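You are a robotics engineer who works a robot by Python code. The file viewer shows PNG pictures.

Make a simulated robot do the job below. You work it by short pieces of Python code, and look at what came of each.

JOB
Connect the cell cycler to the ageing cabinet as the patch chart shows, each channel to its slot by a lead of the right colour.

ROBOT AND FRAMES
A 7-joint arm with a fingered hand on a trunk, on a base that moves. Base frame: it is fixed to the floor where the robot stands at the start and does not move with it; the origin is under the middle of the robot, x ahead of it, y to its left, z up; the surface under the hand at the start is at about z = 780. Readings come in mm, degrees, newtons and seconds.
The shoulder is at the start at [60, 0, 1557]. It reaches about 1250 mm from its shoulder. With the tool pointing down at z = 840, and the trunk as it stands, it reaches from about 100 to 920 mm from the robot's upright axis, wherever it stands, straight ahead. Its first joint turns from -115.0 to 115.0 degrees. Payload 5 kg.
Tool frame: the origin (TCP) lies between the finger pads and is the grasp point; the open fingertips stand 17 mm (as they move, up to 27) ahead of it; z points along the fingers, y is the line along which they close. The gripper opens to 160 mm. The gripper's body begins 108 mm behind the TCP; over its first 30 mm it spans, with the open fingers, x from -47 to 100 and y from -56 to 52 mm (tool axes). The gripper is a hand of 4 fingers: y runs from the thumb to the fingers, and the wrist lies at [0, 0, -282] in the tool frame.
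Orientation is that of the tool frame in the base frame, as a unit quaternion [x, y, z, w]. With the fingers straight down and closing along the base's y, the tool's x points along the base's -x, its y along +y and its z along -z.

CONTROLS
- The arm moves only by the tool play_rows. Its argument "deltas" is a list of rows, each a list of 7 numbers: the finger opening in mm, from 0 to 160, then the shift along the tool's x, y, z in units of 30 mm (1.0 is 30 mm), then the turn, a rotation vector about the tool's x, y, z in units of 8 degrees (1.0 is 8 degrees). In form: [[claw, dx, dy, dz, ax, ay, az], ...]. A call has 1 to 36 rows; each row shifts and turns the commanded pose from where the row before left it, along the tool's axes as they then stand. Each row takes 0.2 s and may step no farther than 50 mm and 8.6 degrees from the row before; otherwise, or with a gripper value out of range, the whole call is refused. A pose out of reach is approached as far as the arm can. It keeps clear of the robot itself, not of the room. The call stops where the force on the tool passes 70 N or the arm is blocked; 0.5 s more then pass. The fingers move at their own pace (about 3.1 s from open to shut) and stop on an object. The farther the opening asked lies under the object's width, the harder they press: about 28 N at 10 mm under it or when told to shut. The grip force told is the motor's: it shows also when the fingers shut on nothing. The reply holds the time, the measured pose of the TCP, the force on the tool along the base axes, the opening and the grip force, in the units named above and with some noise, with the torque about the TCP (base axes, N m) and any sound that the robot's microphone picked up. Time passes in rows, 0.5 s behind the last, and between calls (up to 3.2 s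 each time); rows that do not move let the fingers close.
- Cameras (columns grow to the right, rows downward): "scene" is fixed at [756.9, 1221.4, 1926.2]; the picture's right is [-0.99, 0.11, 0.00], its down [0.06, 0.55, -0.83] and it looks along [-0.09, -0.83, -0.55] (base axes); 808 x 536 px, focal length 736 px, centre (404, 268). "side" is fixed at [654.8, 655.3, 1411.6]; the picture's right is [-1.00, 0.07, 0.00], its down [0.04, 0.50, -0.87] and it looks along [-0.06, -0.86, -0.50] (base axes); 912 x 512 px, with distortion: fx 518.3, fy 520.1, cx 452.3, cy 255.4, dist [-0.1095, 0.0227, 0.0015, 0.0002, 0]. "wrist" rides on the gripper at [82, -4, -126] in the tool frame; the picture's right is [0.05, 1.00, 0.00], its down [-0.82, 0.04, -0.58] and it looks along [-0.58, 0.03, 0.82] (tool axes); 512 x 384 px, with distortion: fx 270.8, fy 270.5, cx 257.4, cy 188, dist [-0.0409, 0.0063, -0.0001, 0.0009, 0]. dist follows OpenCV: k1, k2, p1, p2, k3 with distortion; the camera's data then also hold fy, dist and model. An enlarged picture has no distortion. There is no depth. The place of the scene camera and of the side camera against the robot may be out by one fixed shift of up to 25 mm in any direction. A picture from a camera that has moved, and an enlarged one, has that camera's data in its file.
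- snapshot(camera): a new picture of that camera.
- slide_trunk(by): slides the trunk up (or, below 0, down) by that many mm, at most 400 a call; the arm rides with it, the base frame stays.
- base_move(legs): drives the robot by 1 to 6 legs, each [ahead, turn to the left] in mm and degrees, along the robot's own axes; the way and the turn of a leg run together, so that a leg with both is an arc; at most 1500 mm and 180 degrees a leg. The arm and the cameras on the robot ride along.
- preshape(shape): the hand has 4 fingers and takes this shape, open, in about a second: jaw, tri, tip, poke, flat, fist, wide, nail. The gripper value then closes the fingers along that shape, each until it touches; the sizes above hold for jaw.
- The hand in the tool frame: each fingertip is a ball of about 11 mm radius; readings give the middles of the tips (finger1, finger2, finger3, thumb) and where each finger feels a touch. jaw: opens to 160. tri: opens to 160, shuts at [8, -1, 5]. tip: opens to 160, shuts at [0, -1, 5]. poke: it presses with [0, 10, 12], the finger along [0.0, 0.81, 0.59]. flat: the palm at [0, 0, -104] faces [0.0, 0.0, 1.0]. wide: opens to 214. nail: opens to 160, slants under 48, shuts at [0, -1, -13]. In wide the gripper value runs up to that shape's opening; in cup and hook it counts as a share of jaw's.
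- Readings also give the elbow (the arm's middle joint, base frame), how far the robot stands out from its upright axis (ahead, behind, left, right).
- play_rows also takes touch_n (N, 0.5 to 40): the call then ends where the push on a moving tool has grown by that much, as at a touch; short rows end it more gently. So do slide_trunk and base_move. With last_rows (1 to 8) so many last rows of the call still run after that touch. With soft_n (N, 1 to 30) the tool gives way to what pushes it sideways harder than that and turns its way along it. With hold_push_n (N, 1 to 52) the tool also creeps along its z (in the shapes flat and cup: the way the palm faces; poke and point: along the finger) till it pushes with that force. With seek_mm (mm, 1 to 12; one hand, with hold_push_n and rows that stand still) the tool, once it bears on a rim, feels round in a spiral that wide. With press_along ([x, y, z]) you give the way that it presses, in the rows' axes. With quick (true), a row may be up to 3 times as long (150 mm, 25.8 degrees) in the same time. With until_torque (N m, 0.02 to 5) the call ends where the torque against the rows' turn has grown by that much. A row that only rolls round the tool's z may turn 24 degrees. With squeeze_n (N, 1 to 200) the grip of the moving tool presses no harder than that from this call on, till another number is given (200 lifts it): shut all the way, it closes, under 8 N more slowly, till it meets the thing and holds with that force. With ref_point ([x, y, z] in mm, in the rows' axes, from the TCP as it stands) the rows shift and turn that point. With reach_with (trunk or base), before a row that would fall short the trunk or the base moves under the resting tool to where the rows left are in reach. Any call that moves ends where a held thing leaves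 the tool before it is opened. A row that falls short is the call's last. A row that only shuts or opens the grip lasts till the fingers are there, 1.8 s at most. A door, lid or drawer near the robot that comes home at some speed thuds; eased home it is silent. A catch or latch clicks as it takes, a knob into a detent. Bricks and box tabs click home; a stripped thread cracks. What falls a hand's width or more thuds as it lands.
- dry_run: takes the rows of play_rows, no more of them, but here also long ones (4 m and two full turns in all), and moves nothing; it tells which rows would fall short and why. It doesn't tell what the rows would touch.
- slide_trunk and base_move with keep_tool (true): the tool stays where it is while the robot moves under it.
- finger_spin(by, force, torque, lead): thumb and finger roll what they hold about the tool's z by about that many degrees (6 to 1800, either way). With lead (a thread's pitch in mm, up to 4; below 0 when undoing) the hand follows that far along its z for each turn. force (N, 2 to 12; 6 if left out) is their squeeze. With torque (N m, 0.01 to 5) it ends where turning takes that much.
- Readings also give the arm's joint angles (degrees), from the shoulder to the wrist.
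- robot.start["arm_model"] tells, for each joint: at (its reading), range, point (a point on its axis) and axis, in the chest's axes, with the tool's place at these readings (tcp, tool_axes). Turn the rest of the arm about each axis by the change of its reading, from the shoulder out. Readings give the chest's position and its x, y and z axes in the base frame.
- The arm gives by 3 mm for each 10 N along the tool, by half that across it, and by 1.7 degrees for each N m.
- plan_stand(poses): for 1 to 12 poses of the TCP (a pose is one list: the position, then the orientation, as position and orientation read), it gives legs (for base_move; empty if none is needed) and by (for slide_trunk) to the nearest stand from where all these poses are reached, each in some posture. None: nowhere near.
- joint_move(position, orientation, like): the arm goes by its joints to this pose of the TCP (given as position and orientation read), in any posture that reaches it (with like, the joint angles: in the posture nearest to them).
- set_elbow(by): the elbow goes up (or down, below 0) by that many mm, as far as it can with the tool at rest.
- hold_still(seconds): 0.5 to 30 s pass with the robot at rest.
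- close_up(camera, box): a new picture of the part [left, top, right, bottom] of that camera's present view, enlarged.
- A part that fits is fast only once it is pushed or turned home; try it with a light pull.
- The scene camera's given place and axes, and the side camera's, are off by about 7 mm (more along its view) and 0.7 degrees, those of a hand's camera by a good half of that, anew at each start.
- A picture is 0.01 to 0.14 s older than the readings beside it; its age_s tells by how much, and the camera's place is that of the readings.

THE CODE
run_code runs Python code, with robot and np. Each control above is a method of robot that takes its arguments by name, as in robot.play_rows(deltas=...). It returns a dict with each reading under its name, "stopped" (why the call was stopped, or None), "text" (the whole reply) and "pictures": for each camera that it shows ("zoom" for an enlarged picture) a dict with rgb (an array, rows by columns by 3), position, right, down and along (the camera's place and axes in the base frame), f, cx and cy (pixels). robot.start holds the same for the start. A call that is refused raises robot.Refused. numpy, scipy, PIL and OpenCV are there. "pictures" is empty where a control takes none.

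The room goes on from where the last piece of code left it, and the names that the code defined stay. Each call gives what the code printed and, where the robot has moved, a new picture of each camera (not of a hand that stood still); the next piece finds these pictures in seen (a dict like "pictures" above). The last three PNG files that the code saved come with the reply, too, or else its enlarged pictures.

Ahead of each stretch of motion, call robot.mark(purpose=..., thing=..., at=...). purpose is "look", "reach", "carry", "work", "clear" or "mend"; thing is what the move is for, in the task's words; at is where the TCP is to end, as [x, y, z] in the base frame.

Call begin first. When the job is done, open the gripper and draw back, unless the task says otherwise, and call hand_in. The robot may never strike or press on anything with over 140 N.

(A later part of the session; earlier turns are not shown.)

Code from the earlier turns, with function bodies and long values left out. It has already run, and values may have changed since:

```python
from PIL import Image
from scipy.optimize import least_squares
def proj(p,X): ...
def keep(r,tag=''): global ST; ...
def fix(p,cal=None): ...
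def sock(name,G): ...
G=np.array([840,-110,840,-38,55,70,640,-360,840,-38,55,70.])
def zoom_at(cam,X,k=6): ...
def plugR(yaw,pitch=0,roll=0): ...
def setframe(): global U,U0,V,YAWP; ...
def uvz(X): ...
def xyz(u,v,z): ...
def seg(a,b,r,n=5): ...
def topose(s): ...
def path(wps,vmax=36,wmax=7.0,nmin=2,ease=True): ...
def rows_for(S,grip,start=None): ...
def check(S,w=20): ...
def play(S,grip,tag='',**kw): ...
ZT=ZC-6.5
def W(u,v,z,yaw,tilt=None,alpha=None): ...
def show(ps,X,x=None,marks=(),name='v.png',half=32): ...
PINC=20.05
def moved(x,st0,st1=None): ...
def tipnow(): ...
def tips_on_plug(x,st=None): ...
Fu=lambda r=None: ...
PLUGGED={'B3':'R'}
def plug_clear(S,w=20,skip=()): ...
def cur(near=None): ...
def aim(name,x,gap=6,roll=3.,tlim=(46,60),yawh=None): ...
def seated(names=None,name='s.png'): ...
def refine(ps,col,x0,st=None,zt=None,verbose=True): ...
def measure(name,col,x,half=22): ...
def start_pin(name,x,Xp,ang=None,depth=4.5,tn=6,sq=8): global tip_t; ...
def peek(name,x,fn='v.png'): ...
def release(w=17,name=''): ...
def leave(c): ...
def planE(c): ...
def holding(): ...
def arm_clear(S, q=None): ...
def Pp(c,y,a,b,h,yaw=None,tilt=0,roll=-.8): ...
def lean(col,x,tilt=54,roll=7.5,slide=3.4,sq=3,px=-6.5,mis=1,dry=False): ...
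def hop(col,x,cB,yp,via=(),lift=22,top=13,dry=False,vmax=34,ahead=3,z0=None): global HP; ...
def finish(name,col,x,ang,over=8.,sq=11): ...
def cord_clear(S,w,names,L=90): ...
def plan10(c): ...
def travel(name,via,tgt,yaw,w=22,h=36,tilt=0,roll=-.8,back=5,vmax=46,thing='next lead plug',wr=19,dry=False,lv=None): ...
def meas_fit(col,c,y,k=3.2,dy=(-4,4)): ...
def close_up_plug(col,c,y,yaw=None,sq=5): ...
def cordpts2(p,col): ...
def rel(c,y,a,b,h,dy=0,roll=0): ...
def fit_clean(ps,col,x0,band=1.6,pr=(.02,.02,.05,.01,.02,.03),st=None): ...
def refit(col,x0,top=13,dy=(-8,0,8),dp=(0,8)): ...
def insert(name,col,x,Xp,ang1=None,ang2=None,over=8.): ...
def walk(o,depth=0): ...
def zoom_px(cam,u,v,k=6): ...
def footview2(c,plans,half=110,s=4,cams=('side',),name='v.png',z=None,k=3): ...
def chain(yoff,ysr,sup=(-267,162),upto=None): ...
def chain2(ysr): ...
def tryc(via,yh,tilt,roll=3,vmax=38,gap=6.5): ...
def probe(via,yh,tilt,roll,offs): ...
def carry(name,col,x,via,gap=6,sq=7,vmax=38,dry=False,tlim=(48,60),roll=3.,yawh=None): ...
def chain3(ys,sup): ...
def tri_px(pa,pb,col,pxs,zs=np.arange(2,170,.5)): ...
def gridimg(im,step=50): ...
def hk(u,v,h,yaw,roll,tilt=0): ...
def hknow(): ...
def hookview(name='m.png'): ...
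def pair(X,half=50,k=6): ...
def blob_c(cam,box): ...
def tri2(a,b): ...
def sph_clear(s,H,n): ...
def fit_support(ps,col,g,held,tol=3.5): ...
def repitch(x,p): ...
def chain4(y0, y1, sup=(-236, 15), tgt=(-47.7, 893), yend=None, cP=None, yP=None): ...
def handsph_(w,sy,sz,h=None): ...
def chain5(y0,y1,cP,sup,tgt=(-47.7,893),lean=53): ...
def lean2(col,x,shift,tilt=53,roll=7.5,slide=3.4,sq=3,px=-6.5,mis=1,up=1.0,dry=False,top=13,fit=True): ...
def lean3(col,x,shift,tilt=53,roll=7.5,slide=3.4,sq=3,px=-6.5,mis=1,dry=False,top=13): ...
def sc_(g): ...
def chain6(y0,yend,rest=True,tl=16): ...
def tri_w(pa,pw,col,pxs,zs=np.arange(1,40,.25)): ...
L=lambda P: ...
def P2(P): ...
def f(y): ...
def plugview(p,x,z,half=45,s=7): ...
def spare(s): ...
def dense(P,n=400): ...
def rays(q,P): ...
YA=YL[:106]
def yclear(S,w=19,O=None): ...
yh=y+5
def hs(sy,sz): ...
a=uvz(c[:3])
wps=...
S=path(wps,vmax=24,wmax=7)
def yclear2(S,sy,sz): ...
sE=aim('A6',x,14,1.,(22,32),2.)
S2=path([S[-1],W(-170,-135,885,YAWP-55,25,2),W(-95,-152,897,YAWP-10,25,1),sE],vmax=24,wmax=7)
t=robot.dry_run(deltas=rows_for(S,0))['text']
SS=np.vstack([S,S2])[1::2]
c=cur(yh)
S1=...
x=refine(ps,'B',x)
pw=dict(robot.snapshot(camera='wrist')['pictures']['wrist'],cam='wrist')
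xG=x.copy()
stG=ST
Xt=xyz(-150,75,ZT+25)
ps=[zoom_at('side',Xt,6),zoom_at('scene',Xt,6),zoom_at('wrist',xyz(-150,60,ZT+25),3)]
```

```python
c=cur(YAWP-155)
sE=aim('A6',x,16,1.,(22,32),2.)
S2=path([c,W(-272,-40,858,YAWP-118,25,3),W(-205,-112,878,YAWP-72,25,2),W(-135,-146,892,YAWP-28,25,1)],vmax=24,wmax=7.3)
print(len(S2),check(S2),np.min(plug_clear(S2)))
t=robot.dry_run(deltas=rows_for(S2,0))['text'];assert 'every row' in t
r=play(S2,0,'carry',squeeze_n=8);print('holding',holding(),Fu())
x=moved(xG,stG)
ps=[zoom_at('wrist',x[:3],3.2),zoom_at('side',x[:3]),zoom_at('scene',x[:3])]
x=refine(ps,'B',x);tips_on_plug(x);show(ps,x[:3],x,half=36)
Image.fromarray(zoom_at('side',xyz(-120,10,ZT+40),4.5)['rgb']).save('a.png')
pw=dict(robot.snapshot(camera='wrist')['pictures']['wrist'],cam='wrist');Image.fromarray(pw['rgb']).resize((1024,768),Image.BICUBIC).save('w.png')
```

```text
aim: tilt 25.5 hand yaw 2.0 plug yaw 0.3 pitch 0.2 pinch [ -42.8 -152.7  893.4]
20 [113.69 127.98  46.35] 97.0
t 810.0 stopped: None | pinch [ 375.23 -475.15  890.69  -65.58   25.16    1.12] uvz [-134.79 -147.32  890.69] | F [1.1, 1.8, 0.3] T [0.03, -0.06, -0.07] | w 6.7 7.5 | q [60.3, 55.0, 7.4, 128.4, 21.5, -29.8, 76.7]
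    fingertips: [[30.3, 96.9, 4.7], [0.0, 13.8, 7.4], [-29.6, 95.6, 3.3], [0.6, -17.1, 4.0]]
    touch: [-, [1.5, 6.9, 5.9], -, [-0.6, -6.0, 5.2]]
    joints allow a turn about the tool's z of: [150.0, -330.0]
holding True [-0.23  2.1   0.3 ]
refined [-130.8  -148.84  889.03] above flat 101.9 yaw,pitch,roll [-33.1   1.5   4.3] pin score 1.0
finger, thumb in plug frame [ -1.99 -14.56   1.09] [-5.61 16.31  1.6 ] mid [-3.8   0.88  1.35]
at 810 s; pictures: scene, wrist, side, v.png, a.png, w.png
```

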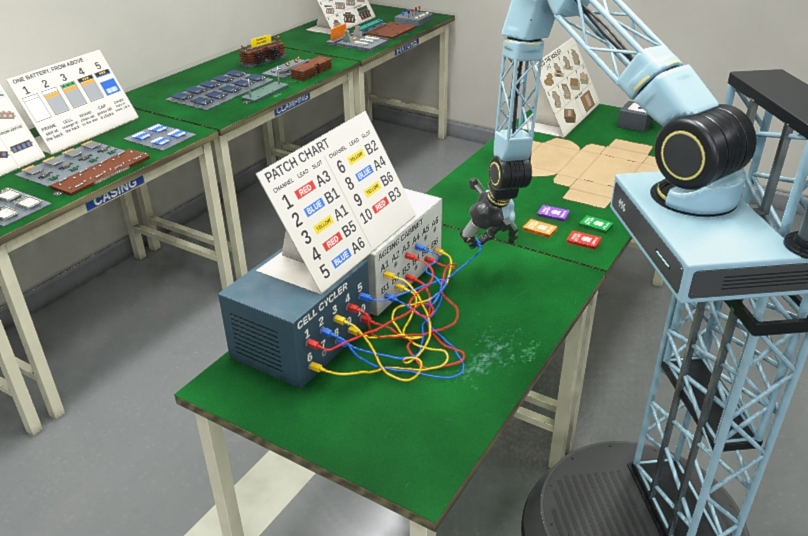

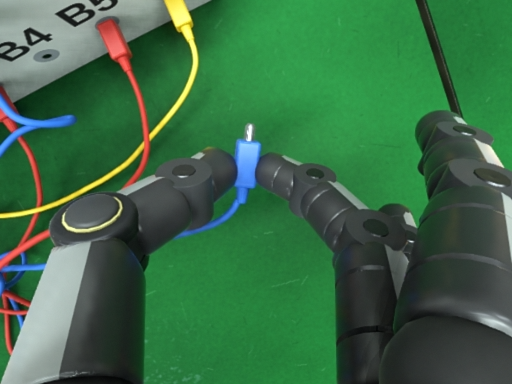

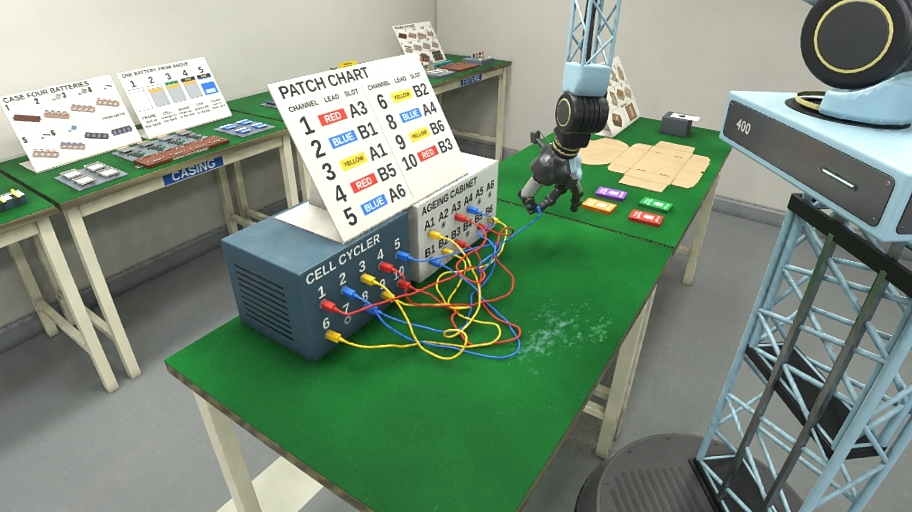

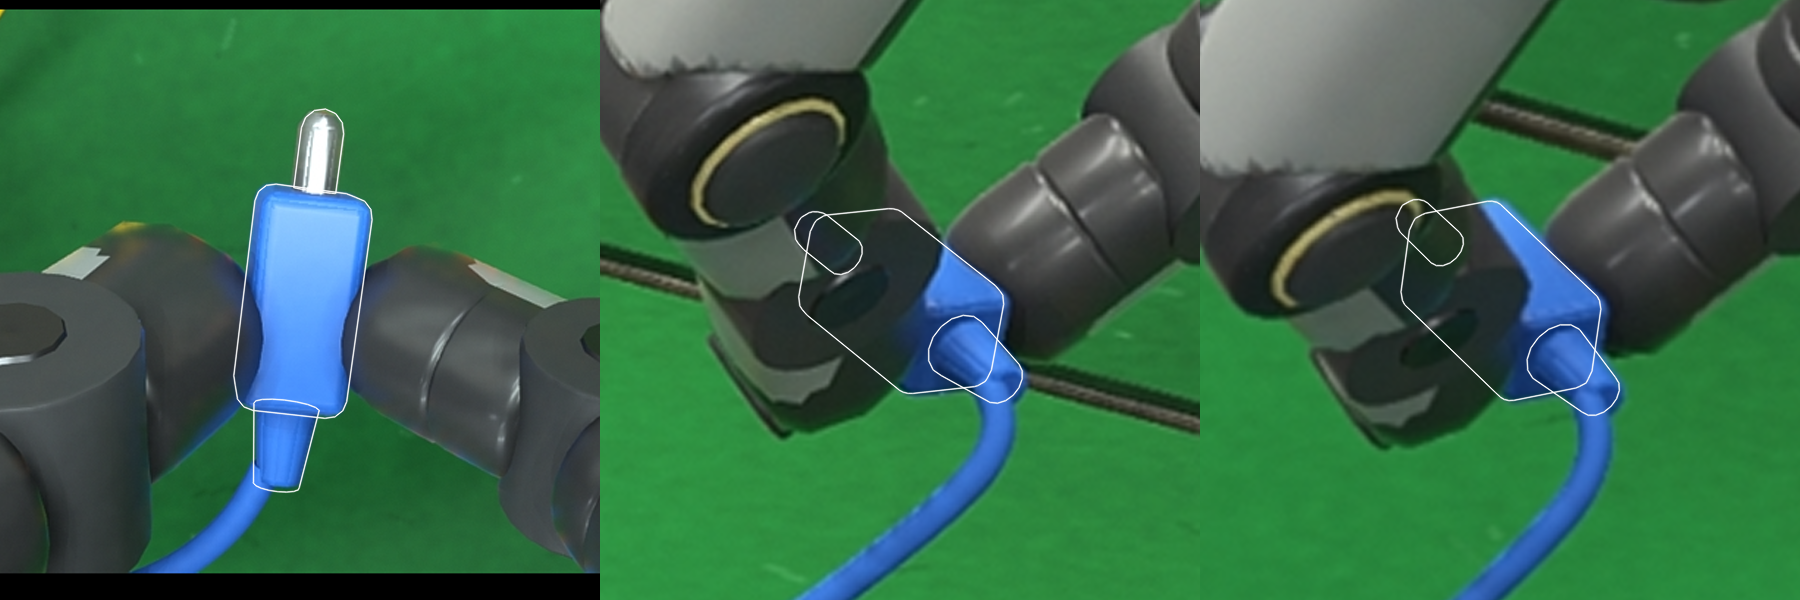

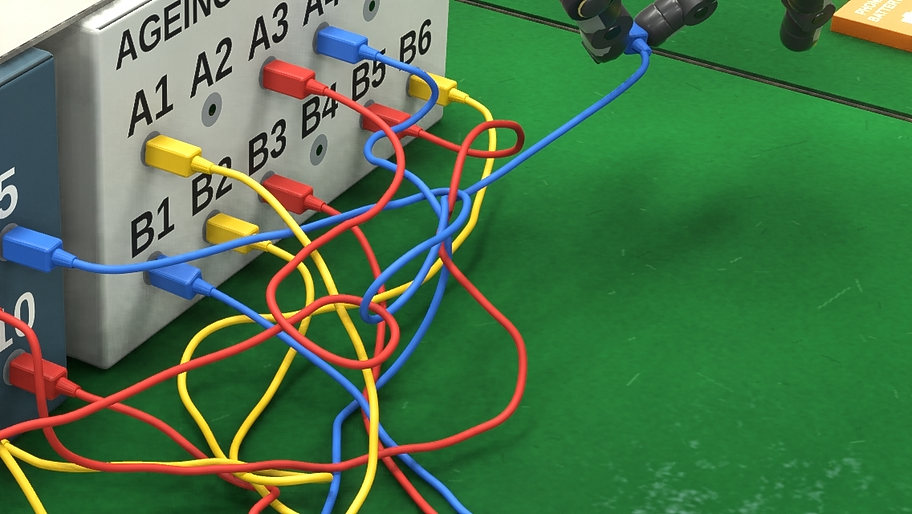

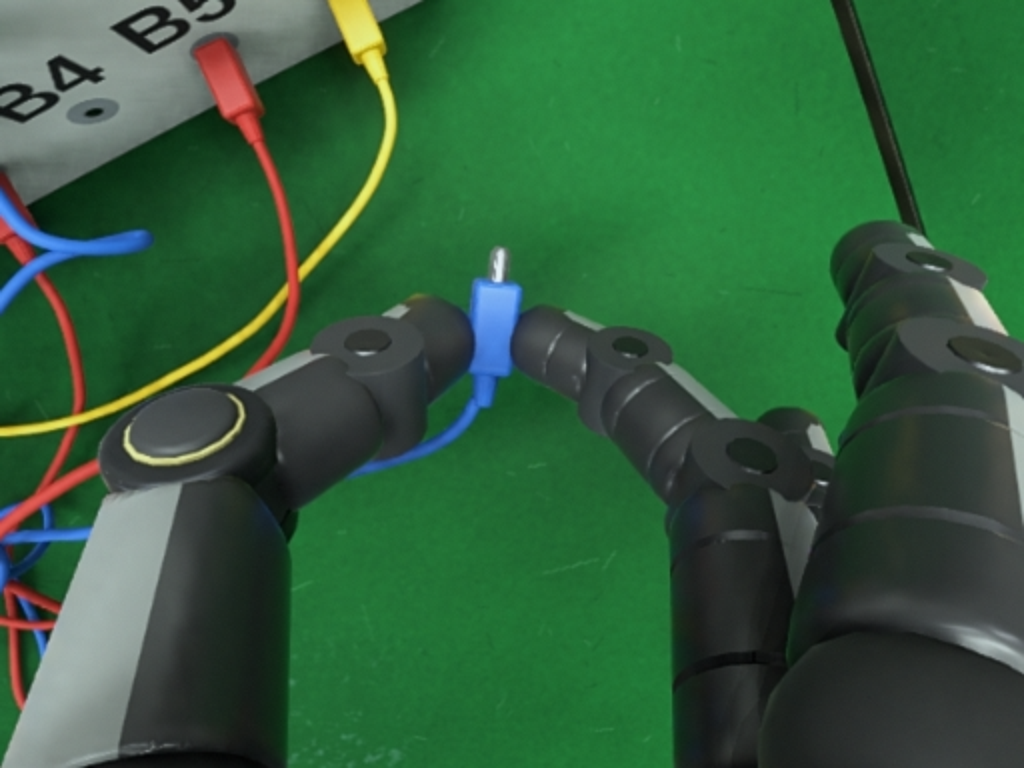

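```python
xG=x.copy();stG=ST;c=cur(YAWP-28)
sE=aim('A6',x,11,1.,(22,30),4.);a=uvz(sE[:3])
S3=path([c,W(-80,-152,893,YAWP-5,sE[4],1),sE],vmax=14,wmax=5,ease=False)
print(len(S3),check(S3),np.min(plug_clear(S3)))
t=robot.dry_run(deltas=rows_for(S3,0))['text'];assert 'every row' in t
r=play(S3,0,'carry',squeeze_n=8,touch_n=3.5);print('holding',holding(),Fu())
x=moved(xG,stG)
Image.fromarray(zoom_at('side',xyz(-100,-20,ZT+60),4.5)['rgb']).save('a.png')
x,Xp=measure('A6','B',x,half=30)
```

```text
aim: tilt 23.5 hand yaw 4.0 plug yaw -1.2 pitch -0.1 pinch [ -37.7 -152.2  892.3]
8 [24.78 65.32 89.07] 53.0
t 814.3 stopped: None | pinch [ 448.87 -536.82  893.63  -33.92   23.45    0.95] uvz [ -38.81 -151.22  893.63] | F [0.7, 1.6, 0.3] T [0.02, 0.02, -0.02] | w 6.7 7.8 | q [68.1, 56.8, 12.0, 114.6, -2.3, -11.8, 62.6]
    fingertips: [[30.3, 96.9, 4.7], [0.0, 13.8, 7.4], [-29.6, 95.6, 3.3], [0.6, -17.1, 4.0]]
    touch: [-, [1.3, 6.1, 5.1], -, [-1.6, -7.6, 4.7]]
    joints allow a turn about the tool's z of: [200.0, -350.0]
holding True [-0.42  1.69  0.3 ]
no ring fit
pin centre - hole [-14.77   0.9   -0.87] yaw,pitch [-1.5 -2. ] dt 1.6 each [1.8 1.4] [24. 25.] [63, 55] view off [0. 0. 0.]
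finger, thumb in plug frame [ -1.94 -14.38   2.84] [-5.63 16.49  2.75] mid [-3.78  1.05  2.8 ]
at 815 s; pictures: scene, wrist, side, a.png, v.png
```

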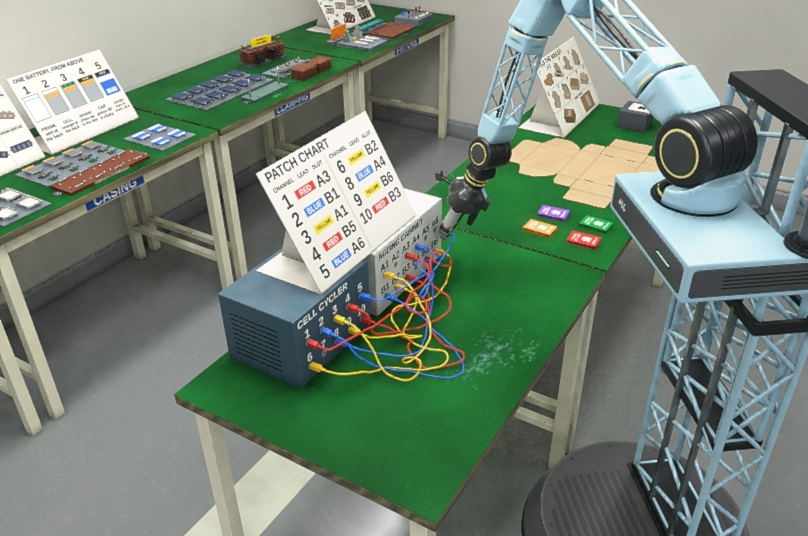

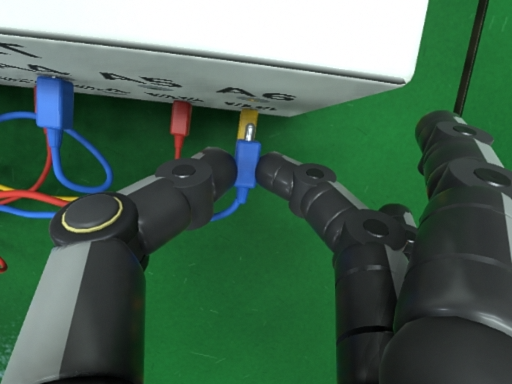

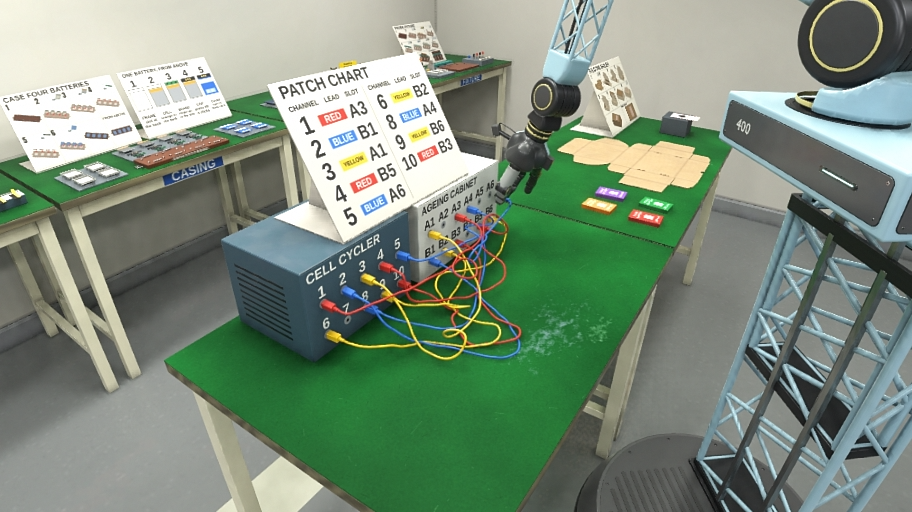

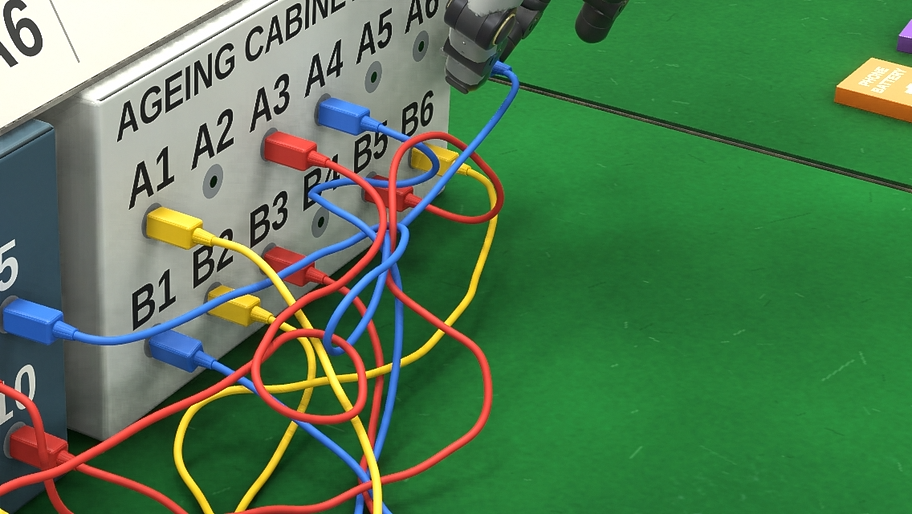

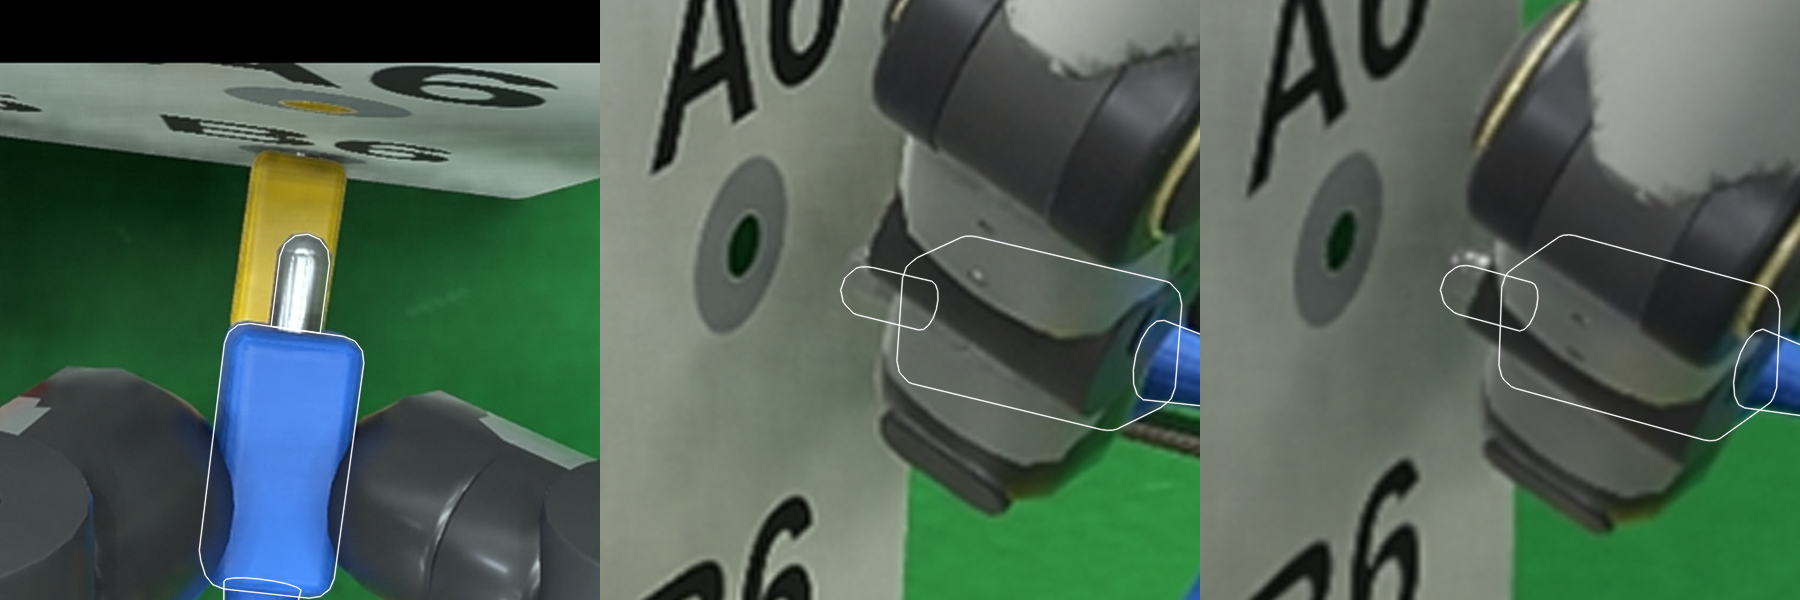

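```python
H6=sock('A6',G);Xm=H6-U*8
ps=[zoom_at('wrist',Xm,5),zoom_at('side',Xm,6),zoom_at('scene',Xm,6)]
show(ps,Xm,None,marks=[H6,Xp],half=14)
```

```text
at 815 s; pictures: v.png
```

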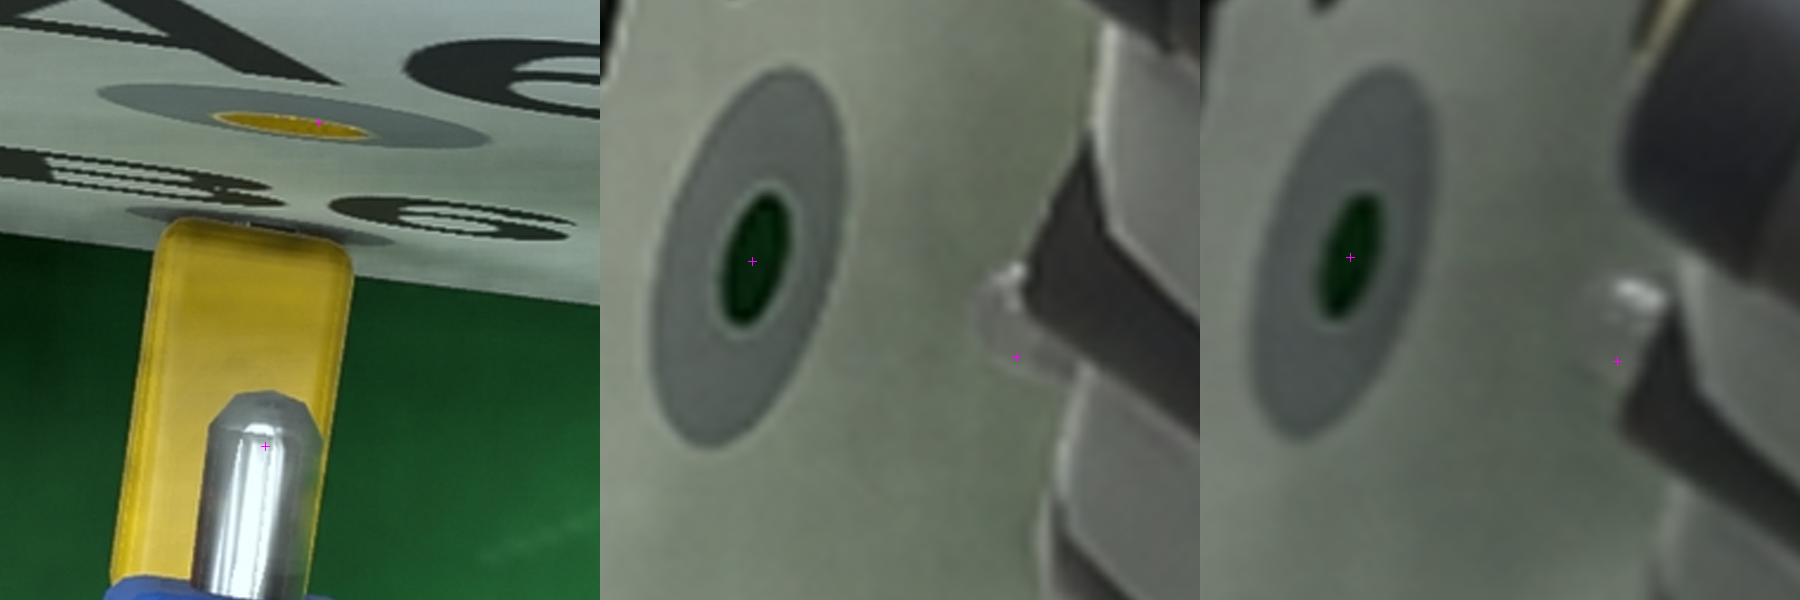

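```python
Qb=[fix(p['big']) for p in ps]
hs_=[(292,125),(156,259),(151,256)];pn=[(265,446),(422,319),(433,325)];wt=[1,1,.5]
f=lambda X:np.concatenate([w*((proj(q,X)[0]-proj(q,H6)[0])-(np.array(b)-a))/21.4 for q,a,b,w in zip(Qb,hs_,pn,wt)])
s=least_squares(f,Xp);Xp2=s.x;print('pin centre - hole',uvz(Xp2)-uvz(H6),s.fun.round(2))
x2=x.copy();x2[:3]+=Xp2-Xp
# pitch from the sleeve in the fixed cameras
pf=[zoom_at(cm,x[:3]-U*10) for cm in('side','scene')]
for pit in (-2,2):
    xx=x2.copy();xx[4]=pit;xx[:3]=Xp2-plugR(*xx[3:])[:,0]*PINC
    show(pf,x[:3]-U*2,xx,half=28,name='p%d.png'%(pit+2))
Image.fromarray(np.vstack([np.array(Image.open('p0.png'))[:,:1200],np.array(Image.open('p4.png'))[:,:1200]])).save('v.png')
import os;os.remove('p0.png');os.remove('p4.png')
```

```text
pin centre - hole [-14.41  -0.25   0.41] [-0.05 -0.11  0.23  0.02 -0.22 -0.02]
at 815 s; pictures: v.png
```

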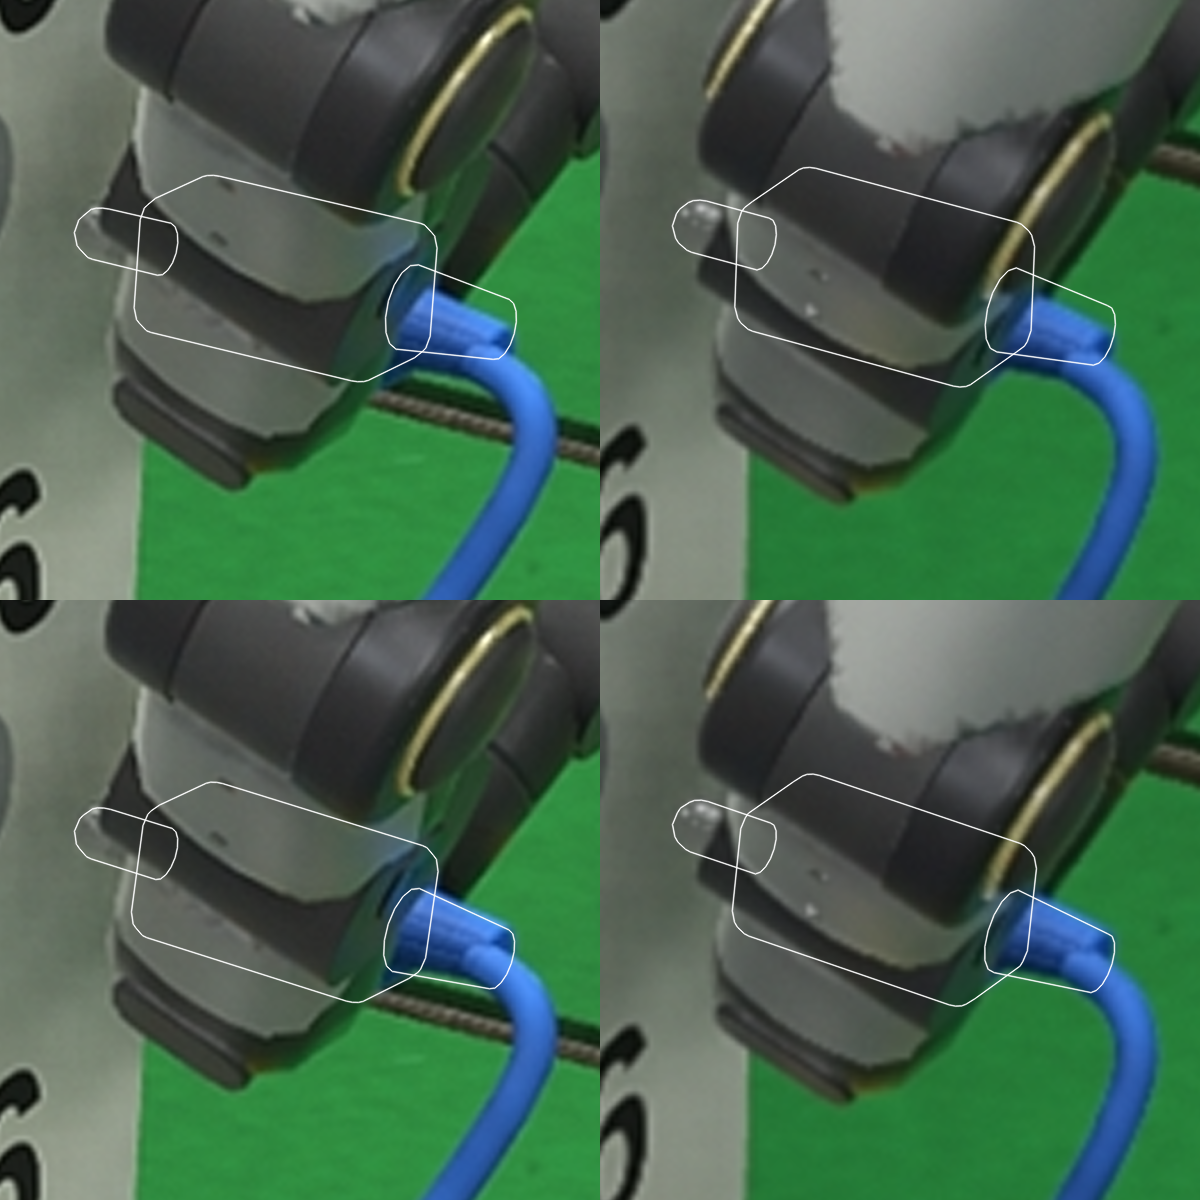

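```python
x=x2.copy();x[4]=1.5;x[:3]=Xp2-plugR(*x[3:])[:,0]*PINC
x=start_pin('A6',x,Xp2,None,sq=9);e=uvz(tipnow())-uvz(H6)
if ST['stopped'] or e[0]<1.3 or Fu()[0]<-5 or not holding():
    print('pin not in as expected');peek('A6',x)
else:
    ok=finish('A6','B',x,cur()[3:],over=8.,sq=13);print(ok,len(PLUGGED))
```

```text
t 816.5 stopped: None | pinch [ 460.97 -547.01  893.52  -33.9    23.31    0.87] uvz [ -23.01 -151.9   893.52] | F [-1.8, 3.6, -0.1] T [0.02, -0.03, -0.02] | w 7.6 9.2 | q [67.2, 57.3, 11.8, 112.5, -1.7, -10.2, 62.7]
    fingertips: [[30.3, 93.9, 4.6], [-0.1, 14.5, 5.9], [-29.6, 95.6, 3.3], [0.6, -17.1, 4.0]]
    touch: [-, [1.1, 5.6, 6.4], -, [-1.0, -6.8, 4.0]]
    joints allow a turn about the tool's z of: [200.0, -360.0]
F uvz [-3.62  1.75 -0.1 ] tip-hole (rigid) [ 3.98 -0.99  0.3 ] spare u 21.6
side [ 0.   -0.61  0.28] go 12.7
t 817.8 stopped: None | pinch [ 466.65 -551.29  892.52  -33.86   23.04    0.84] uvz [ -15.9  -151.83  892.52] | F [-10.2, 8.9, 1.8] T [0.05, 0.04, 0.0] | w 7.0 12.6 | q [66.7, 57.6, 11.7, 111.0, -1.3, -8.9, 62.8]
    fingertips: [[30.4, 94.7, 3.4], [-0.1, 14.5, 5.9], [-29.6, 95.6, 3.3], [0.6, -17.1, 4.0]]
    touch: [-, [0.9, 6.4, 7.2], -, [-1.2, -6.8, 4.6]]
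    joints allow a turn about the tool's z of: [200.0, -360.0]
    heard: snap
F uvz [-13.51   0.82   1.8 ]
net 13.5
t 818.6 stopped: None | pinch [ 466.19 -550.12  893.93  -33.7    23.57    0.96] uvz [ -16.98 -151.18  893.93] | F [4.0, -0.9, -1.9] T [0.01, -0.04, -0.02] | w 6.6 13.4 | q [67.1, 57.4, 11.9, 111.8, -1.5, -9.9, 62.6]
    fingertips: [[30.4, 94.7, 3.4], [-0.1, 14.4, 6.6], [-29.6, 95.6, 3.3], [0.6, -17.1, 4.0]]
    touch: [-, [1.3, 6.5, 6.0], -, [-1.0, -7.1, 4.7]]
    joints allow a turn about the tool's z of: [200.0, -360.0]
pull 9.8 F uvz [ 3.72  1.73 -1.9 ] hand moved [-1.1  0.6  1.4] k 1.75
True 18
at 819 s; pictures: scene, wrist, side, m.png, v.png
```

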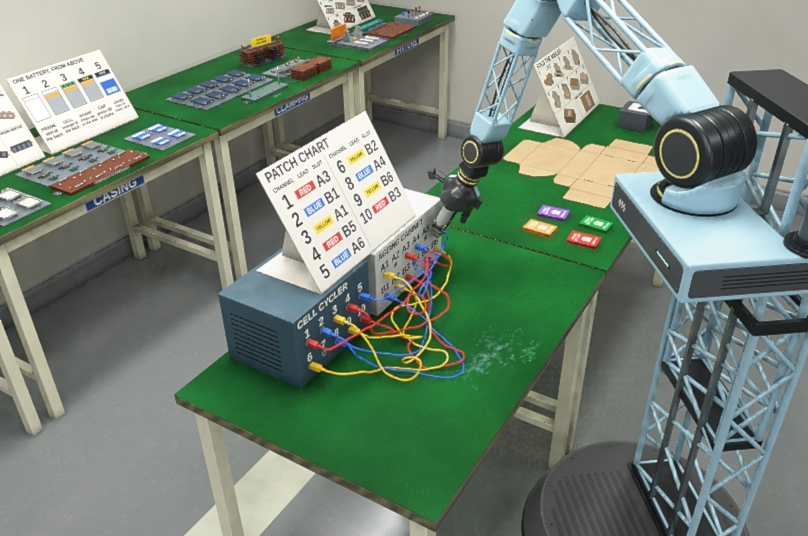

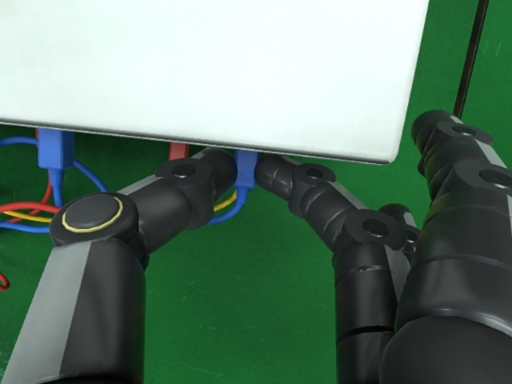

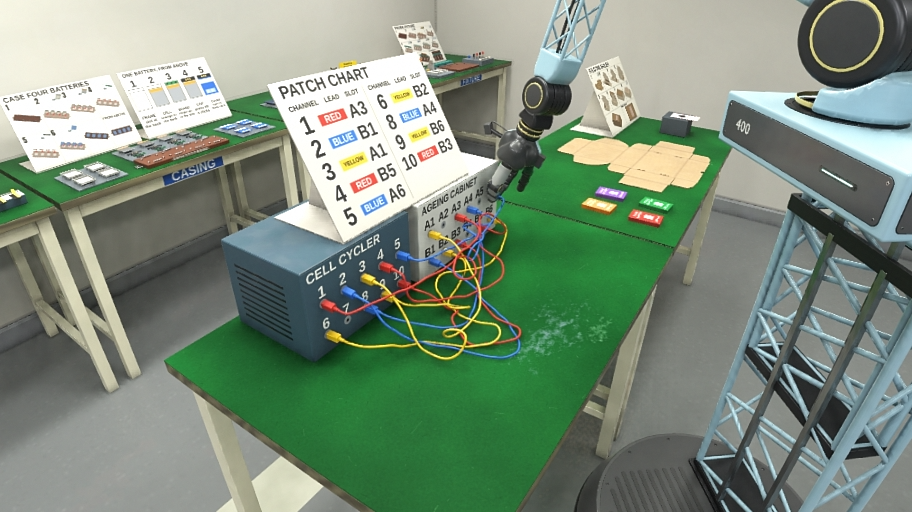

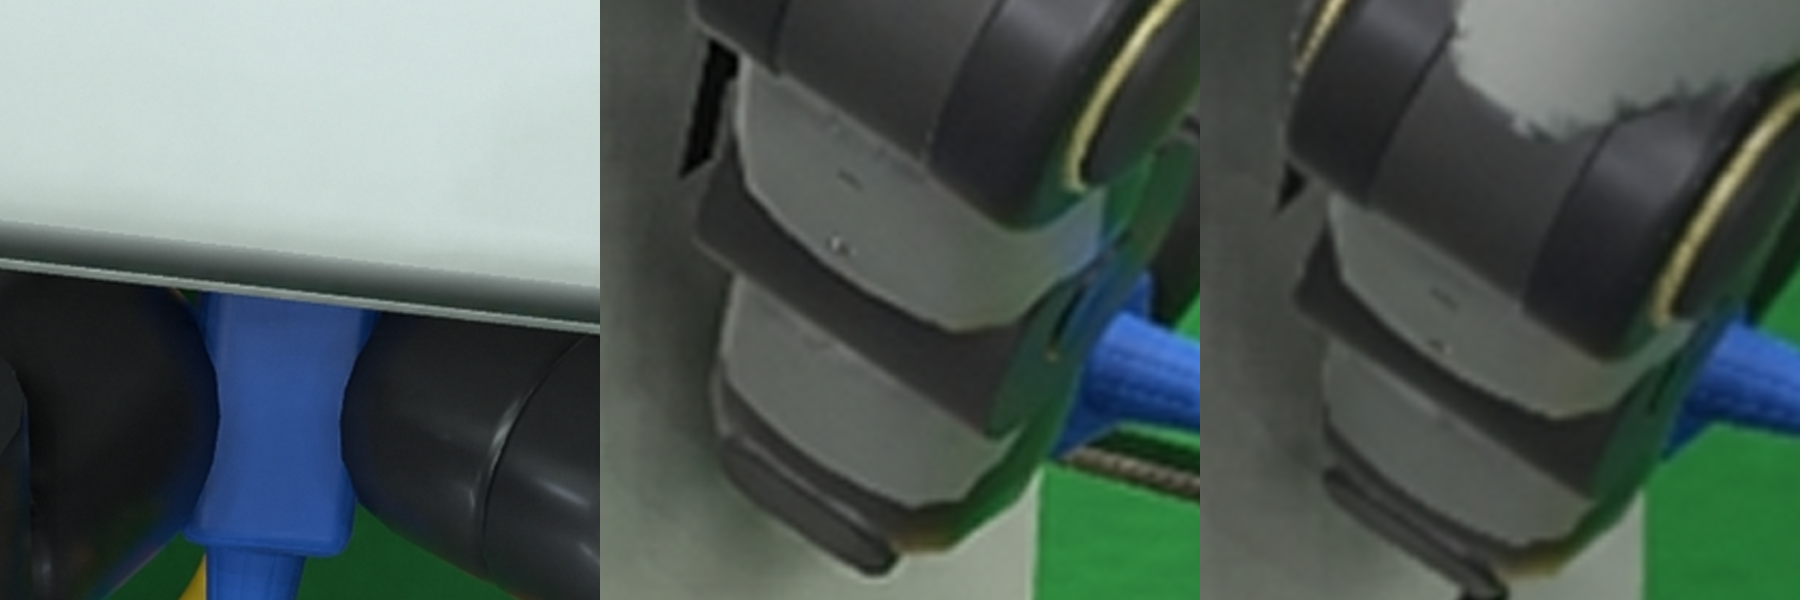

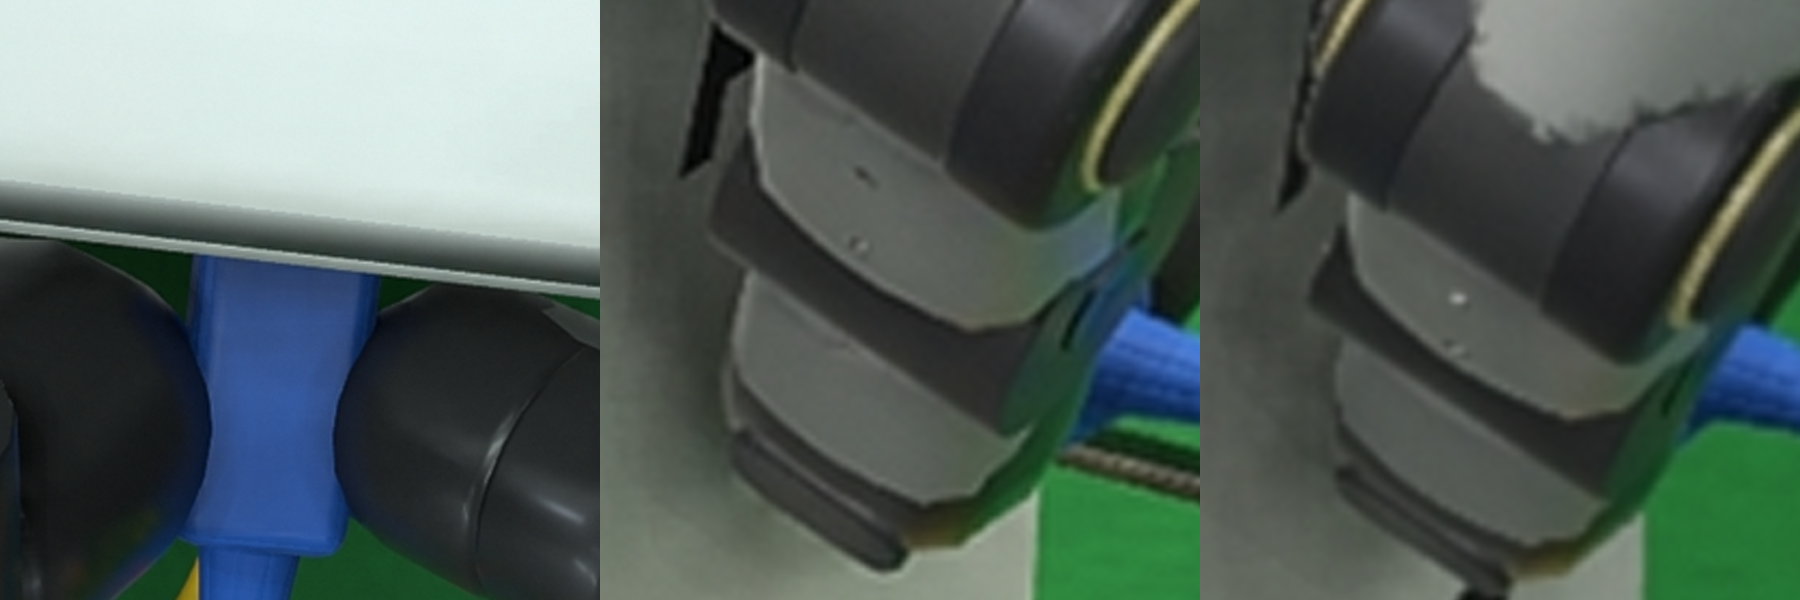

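```python
release(19,'A6');c=cur()
S=path([c,leave(c),W(-85,-165,975,YAWP+2,20,1),W(-170,-200,1030,YAWP,12,0)],vmax=30,wmax=7)
g=np.clip(19+np.maximum(np.arange(len(S))-2,0)*9,19,70)
print(len(S),check(S[:3],21),check(S[3:],70),np.min(plug_clear(S[2:],40)))
t=robot.dry_run(deltas=rows_for(S,g))['text'];assert 'every row' in t
robot.mark(purpose='clear',thing='plug in slot A6',at=topose(S[-1])[0].tolist())
r=play(S,g,'clear',squeeze_n=200)
print(PLUGGED);seated()
```

```text
t 820.3 stopped: None | pinch [ 465.07 -551.01  894.33  -33.68   23.33    1.03] uvz [ -17.32 -152.57  894.33] | F [0.5, 0.4, -0.5] T [0.0, 0.0, 0.01] | w 19.8 0.0 | q [67.1, 57.5, 11.9, 111.7, -1.5, -9.8, 62.6]
    fingertips: [[30.0, 121.8, -13.2], [-0.5, 20.3, 5.2], [-29.6, 122.6, -13.8], [0.3, -22.6, 4.2]]
    joints allow a turn about the tool's z of: [200.0, -360.0]
10 [  8.5   46.97 110.01] [ 54.98  71.62 165.79] 45.0
t 822.8 stopped: None | pinch [ 315.67 -494.95 1028.41  -37.65   12.05   -0.23] uvz [-169.88 -199.36 1028.41] | F [0.5, 0.0, -0.1] T [0.0, 0.01, 0.0] | w 66.7 0.2 | q [74.8, 36.6, 10.3, 127.1, -0.4, 6.3, 61.0]
    fingertips: [[30.3, 124.8, -15.6], [-0.3, 43.7, 7.0], [-30.1, 123.7, -13.7], [0.4, -46.1, 4.0]]
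    joints allow a turn about the tool's z of: [180.0, -300.0]
{'B3': 'R', '10': 'R', 'B2': 'Y', '6': 'Y', 'B6': 'Y', '9': 'Y', '8': 'B', 'B1': 'B', 'B5': 'R', '4': 'R', '2': 'B', '5': 'B', '3': 'Y', 'A1': 'Y', 'A4': 'B', 'A3': 'R', '1': 'R', 'A6': 'B'}
fit6 [-13.     4.72 822.31] above flat 35.2 yaw,pitch,roll [0.14 1.64 0.75] [185, 235] 0.06
    B3 centre - hole [-13.    0.3  -0.1]
fit6 [-13.17 219.27 822.12] above flat 35.0 yaw,pitch,roll [2.8  2.86 1.9 ] [262, 248] 0.08
    10 centre - hole [-13.2  -0.6  -0.4]
fit6 [-12.56  56.22 822.11] above flat 35.0 yaw,pitch,roll [0.08 1.03 3.29] [238, 227] 0.063
    B2 centre - hole [-12.6  -0.3  -0.3]
fit6 [-13.9  426.7  822.49] above flat 35.4 yaw,pitch,roll [5.01 1.16 0.23] [369, 301] 0.083
    6 centre - hole [-13.9  -1.4   0. ]
fit6 [ -14.26 -149.34  823.81] above flat 36.7 yaw,pitch,roll [1.51 3.44 7.94] [162, 169] 0.154
    B6 centre - hole [-14.3   2.5   1.4]
fit6 [-13.51 272.07 822.45] above flat 35.4 yaw,pitch,roll [ 1.09  2.48 -1.75] [242, 205] 0.073
    9 centre - hole [-13.5   0.2  -0. ]
fit6 [-13.68 323.62 822.53] above flat 35.4 yaw,pitch,roll [1.84 0.23 3.08] [279, 195] 0.107
    8 centre - hole [-13.6  -0.4   0. ]
fit6 [-13.19 108.04 821.59] above flat 34.5 yaw,pitch,roll [ -1.85   0.99 -20.38] [263, 240] 0.103
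    B1 centre - hole [-13.2  -0.5  -0.8]
fit6 [-12.87 -99.04 822.65] above flat 35.6 yaw,pitch,roll [ 0.07  1.62 -0.47] [144, 187] 0.081
    B5 centre - hole [-12.9   0.7   0.3]
fit6 [-12.95 271.4  890.48] above flat 103.4 yaw,pitch,roll [ 2.81  1.39 -0.7 ] [342, 288] 0.117
    4 centre - hole [-12.9  -0.5   0. ]
fit6 [-13.57 376.47 890.12] above flat 103.0 yaw,pitch,roll [ -1.49   2.05 -17.93] [371, 307] 0.076
    2 centre - hole [-13.5   0.4  -0.3]
fit6 [-13.37 218.75 890.82] above flat 103.7 yaw,pitch,roll [ 4.84  0.62 -0.28] [326, 278] 0.118
    5 centre - hole [-13.3  -1.1   0.4]
fit6 [-12.73 323.67 889.84] above flat 102.8 yaw,pitch,roll [ 0.34  2.22 -5.08] [355, 296] 0.043
    3 centre - hole [-12.7  -0.3  -0.6]
fit6 [-12.47 108.1  889.96] above flat 102.9 yaw,pitch,roll [0.95 1.41 5.9 ] [308, 263] 0.059
    A1 centre - hole [-12.5  -0.5  -0.5]
fit6 [-13.15 -47.56 890.21] above flat 103.1 yaw,pitch,roll [-2.77 -0.34  6.66] [269, 246] 0.075
    A4 centre - hole [-13.2   0.1  -0.2]
fit6 [-12.47   4.17 890.13] above flat 103.1 yaw,pitch,roll [ 0.66  1.47 -1.03] [284, 262] 0.084
    A3 centre - hole [-12.5  -0.2  -0.3]
fit6 [-13.29 428.06 890.75] above flat 103.7 yaw,pitch,roll [  2.1    2.06 -12.92] [388, 311] 0.061
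    1 centre - hole [-13.3  -0.    0.3]
fit6 [ -12.73 -151.45  890.34] above flat 103.3 yaw,pitch,roll [-5.83 -1.21  6.8 ] [252, 238] 0.066
    A6 centre - hole [-12.7   0.4  -0.1]
at 823 s; pictures: scene, wrist, side, s.png
```

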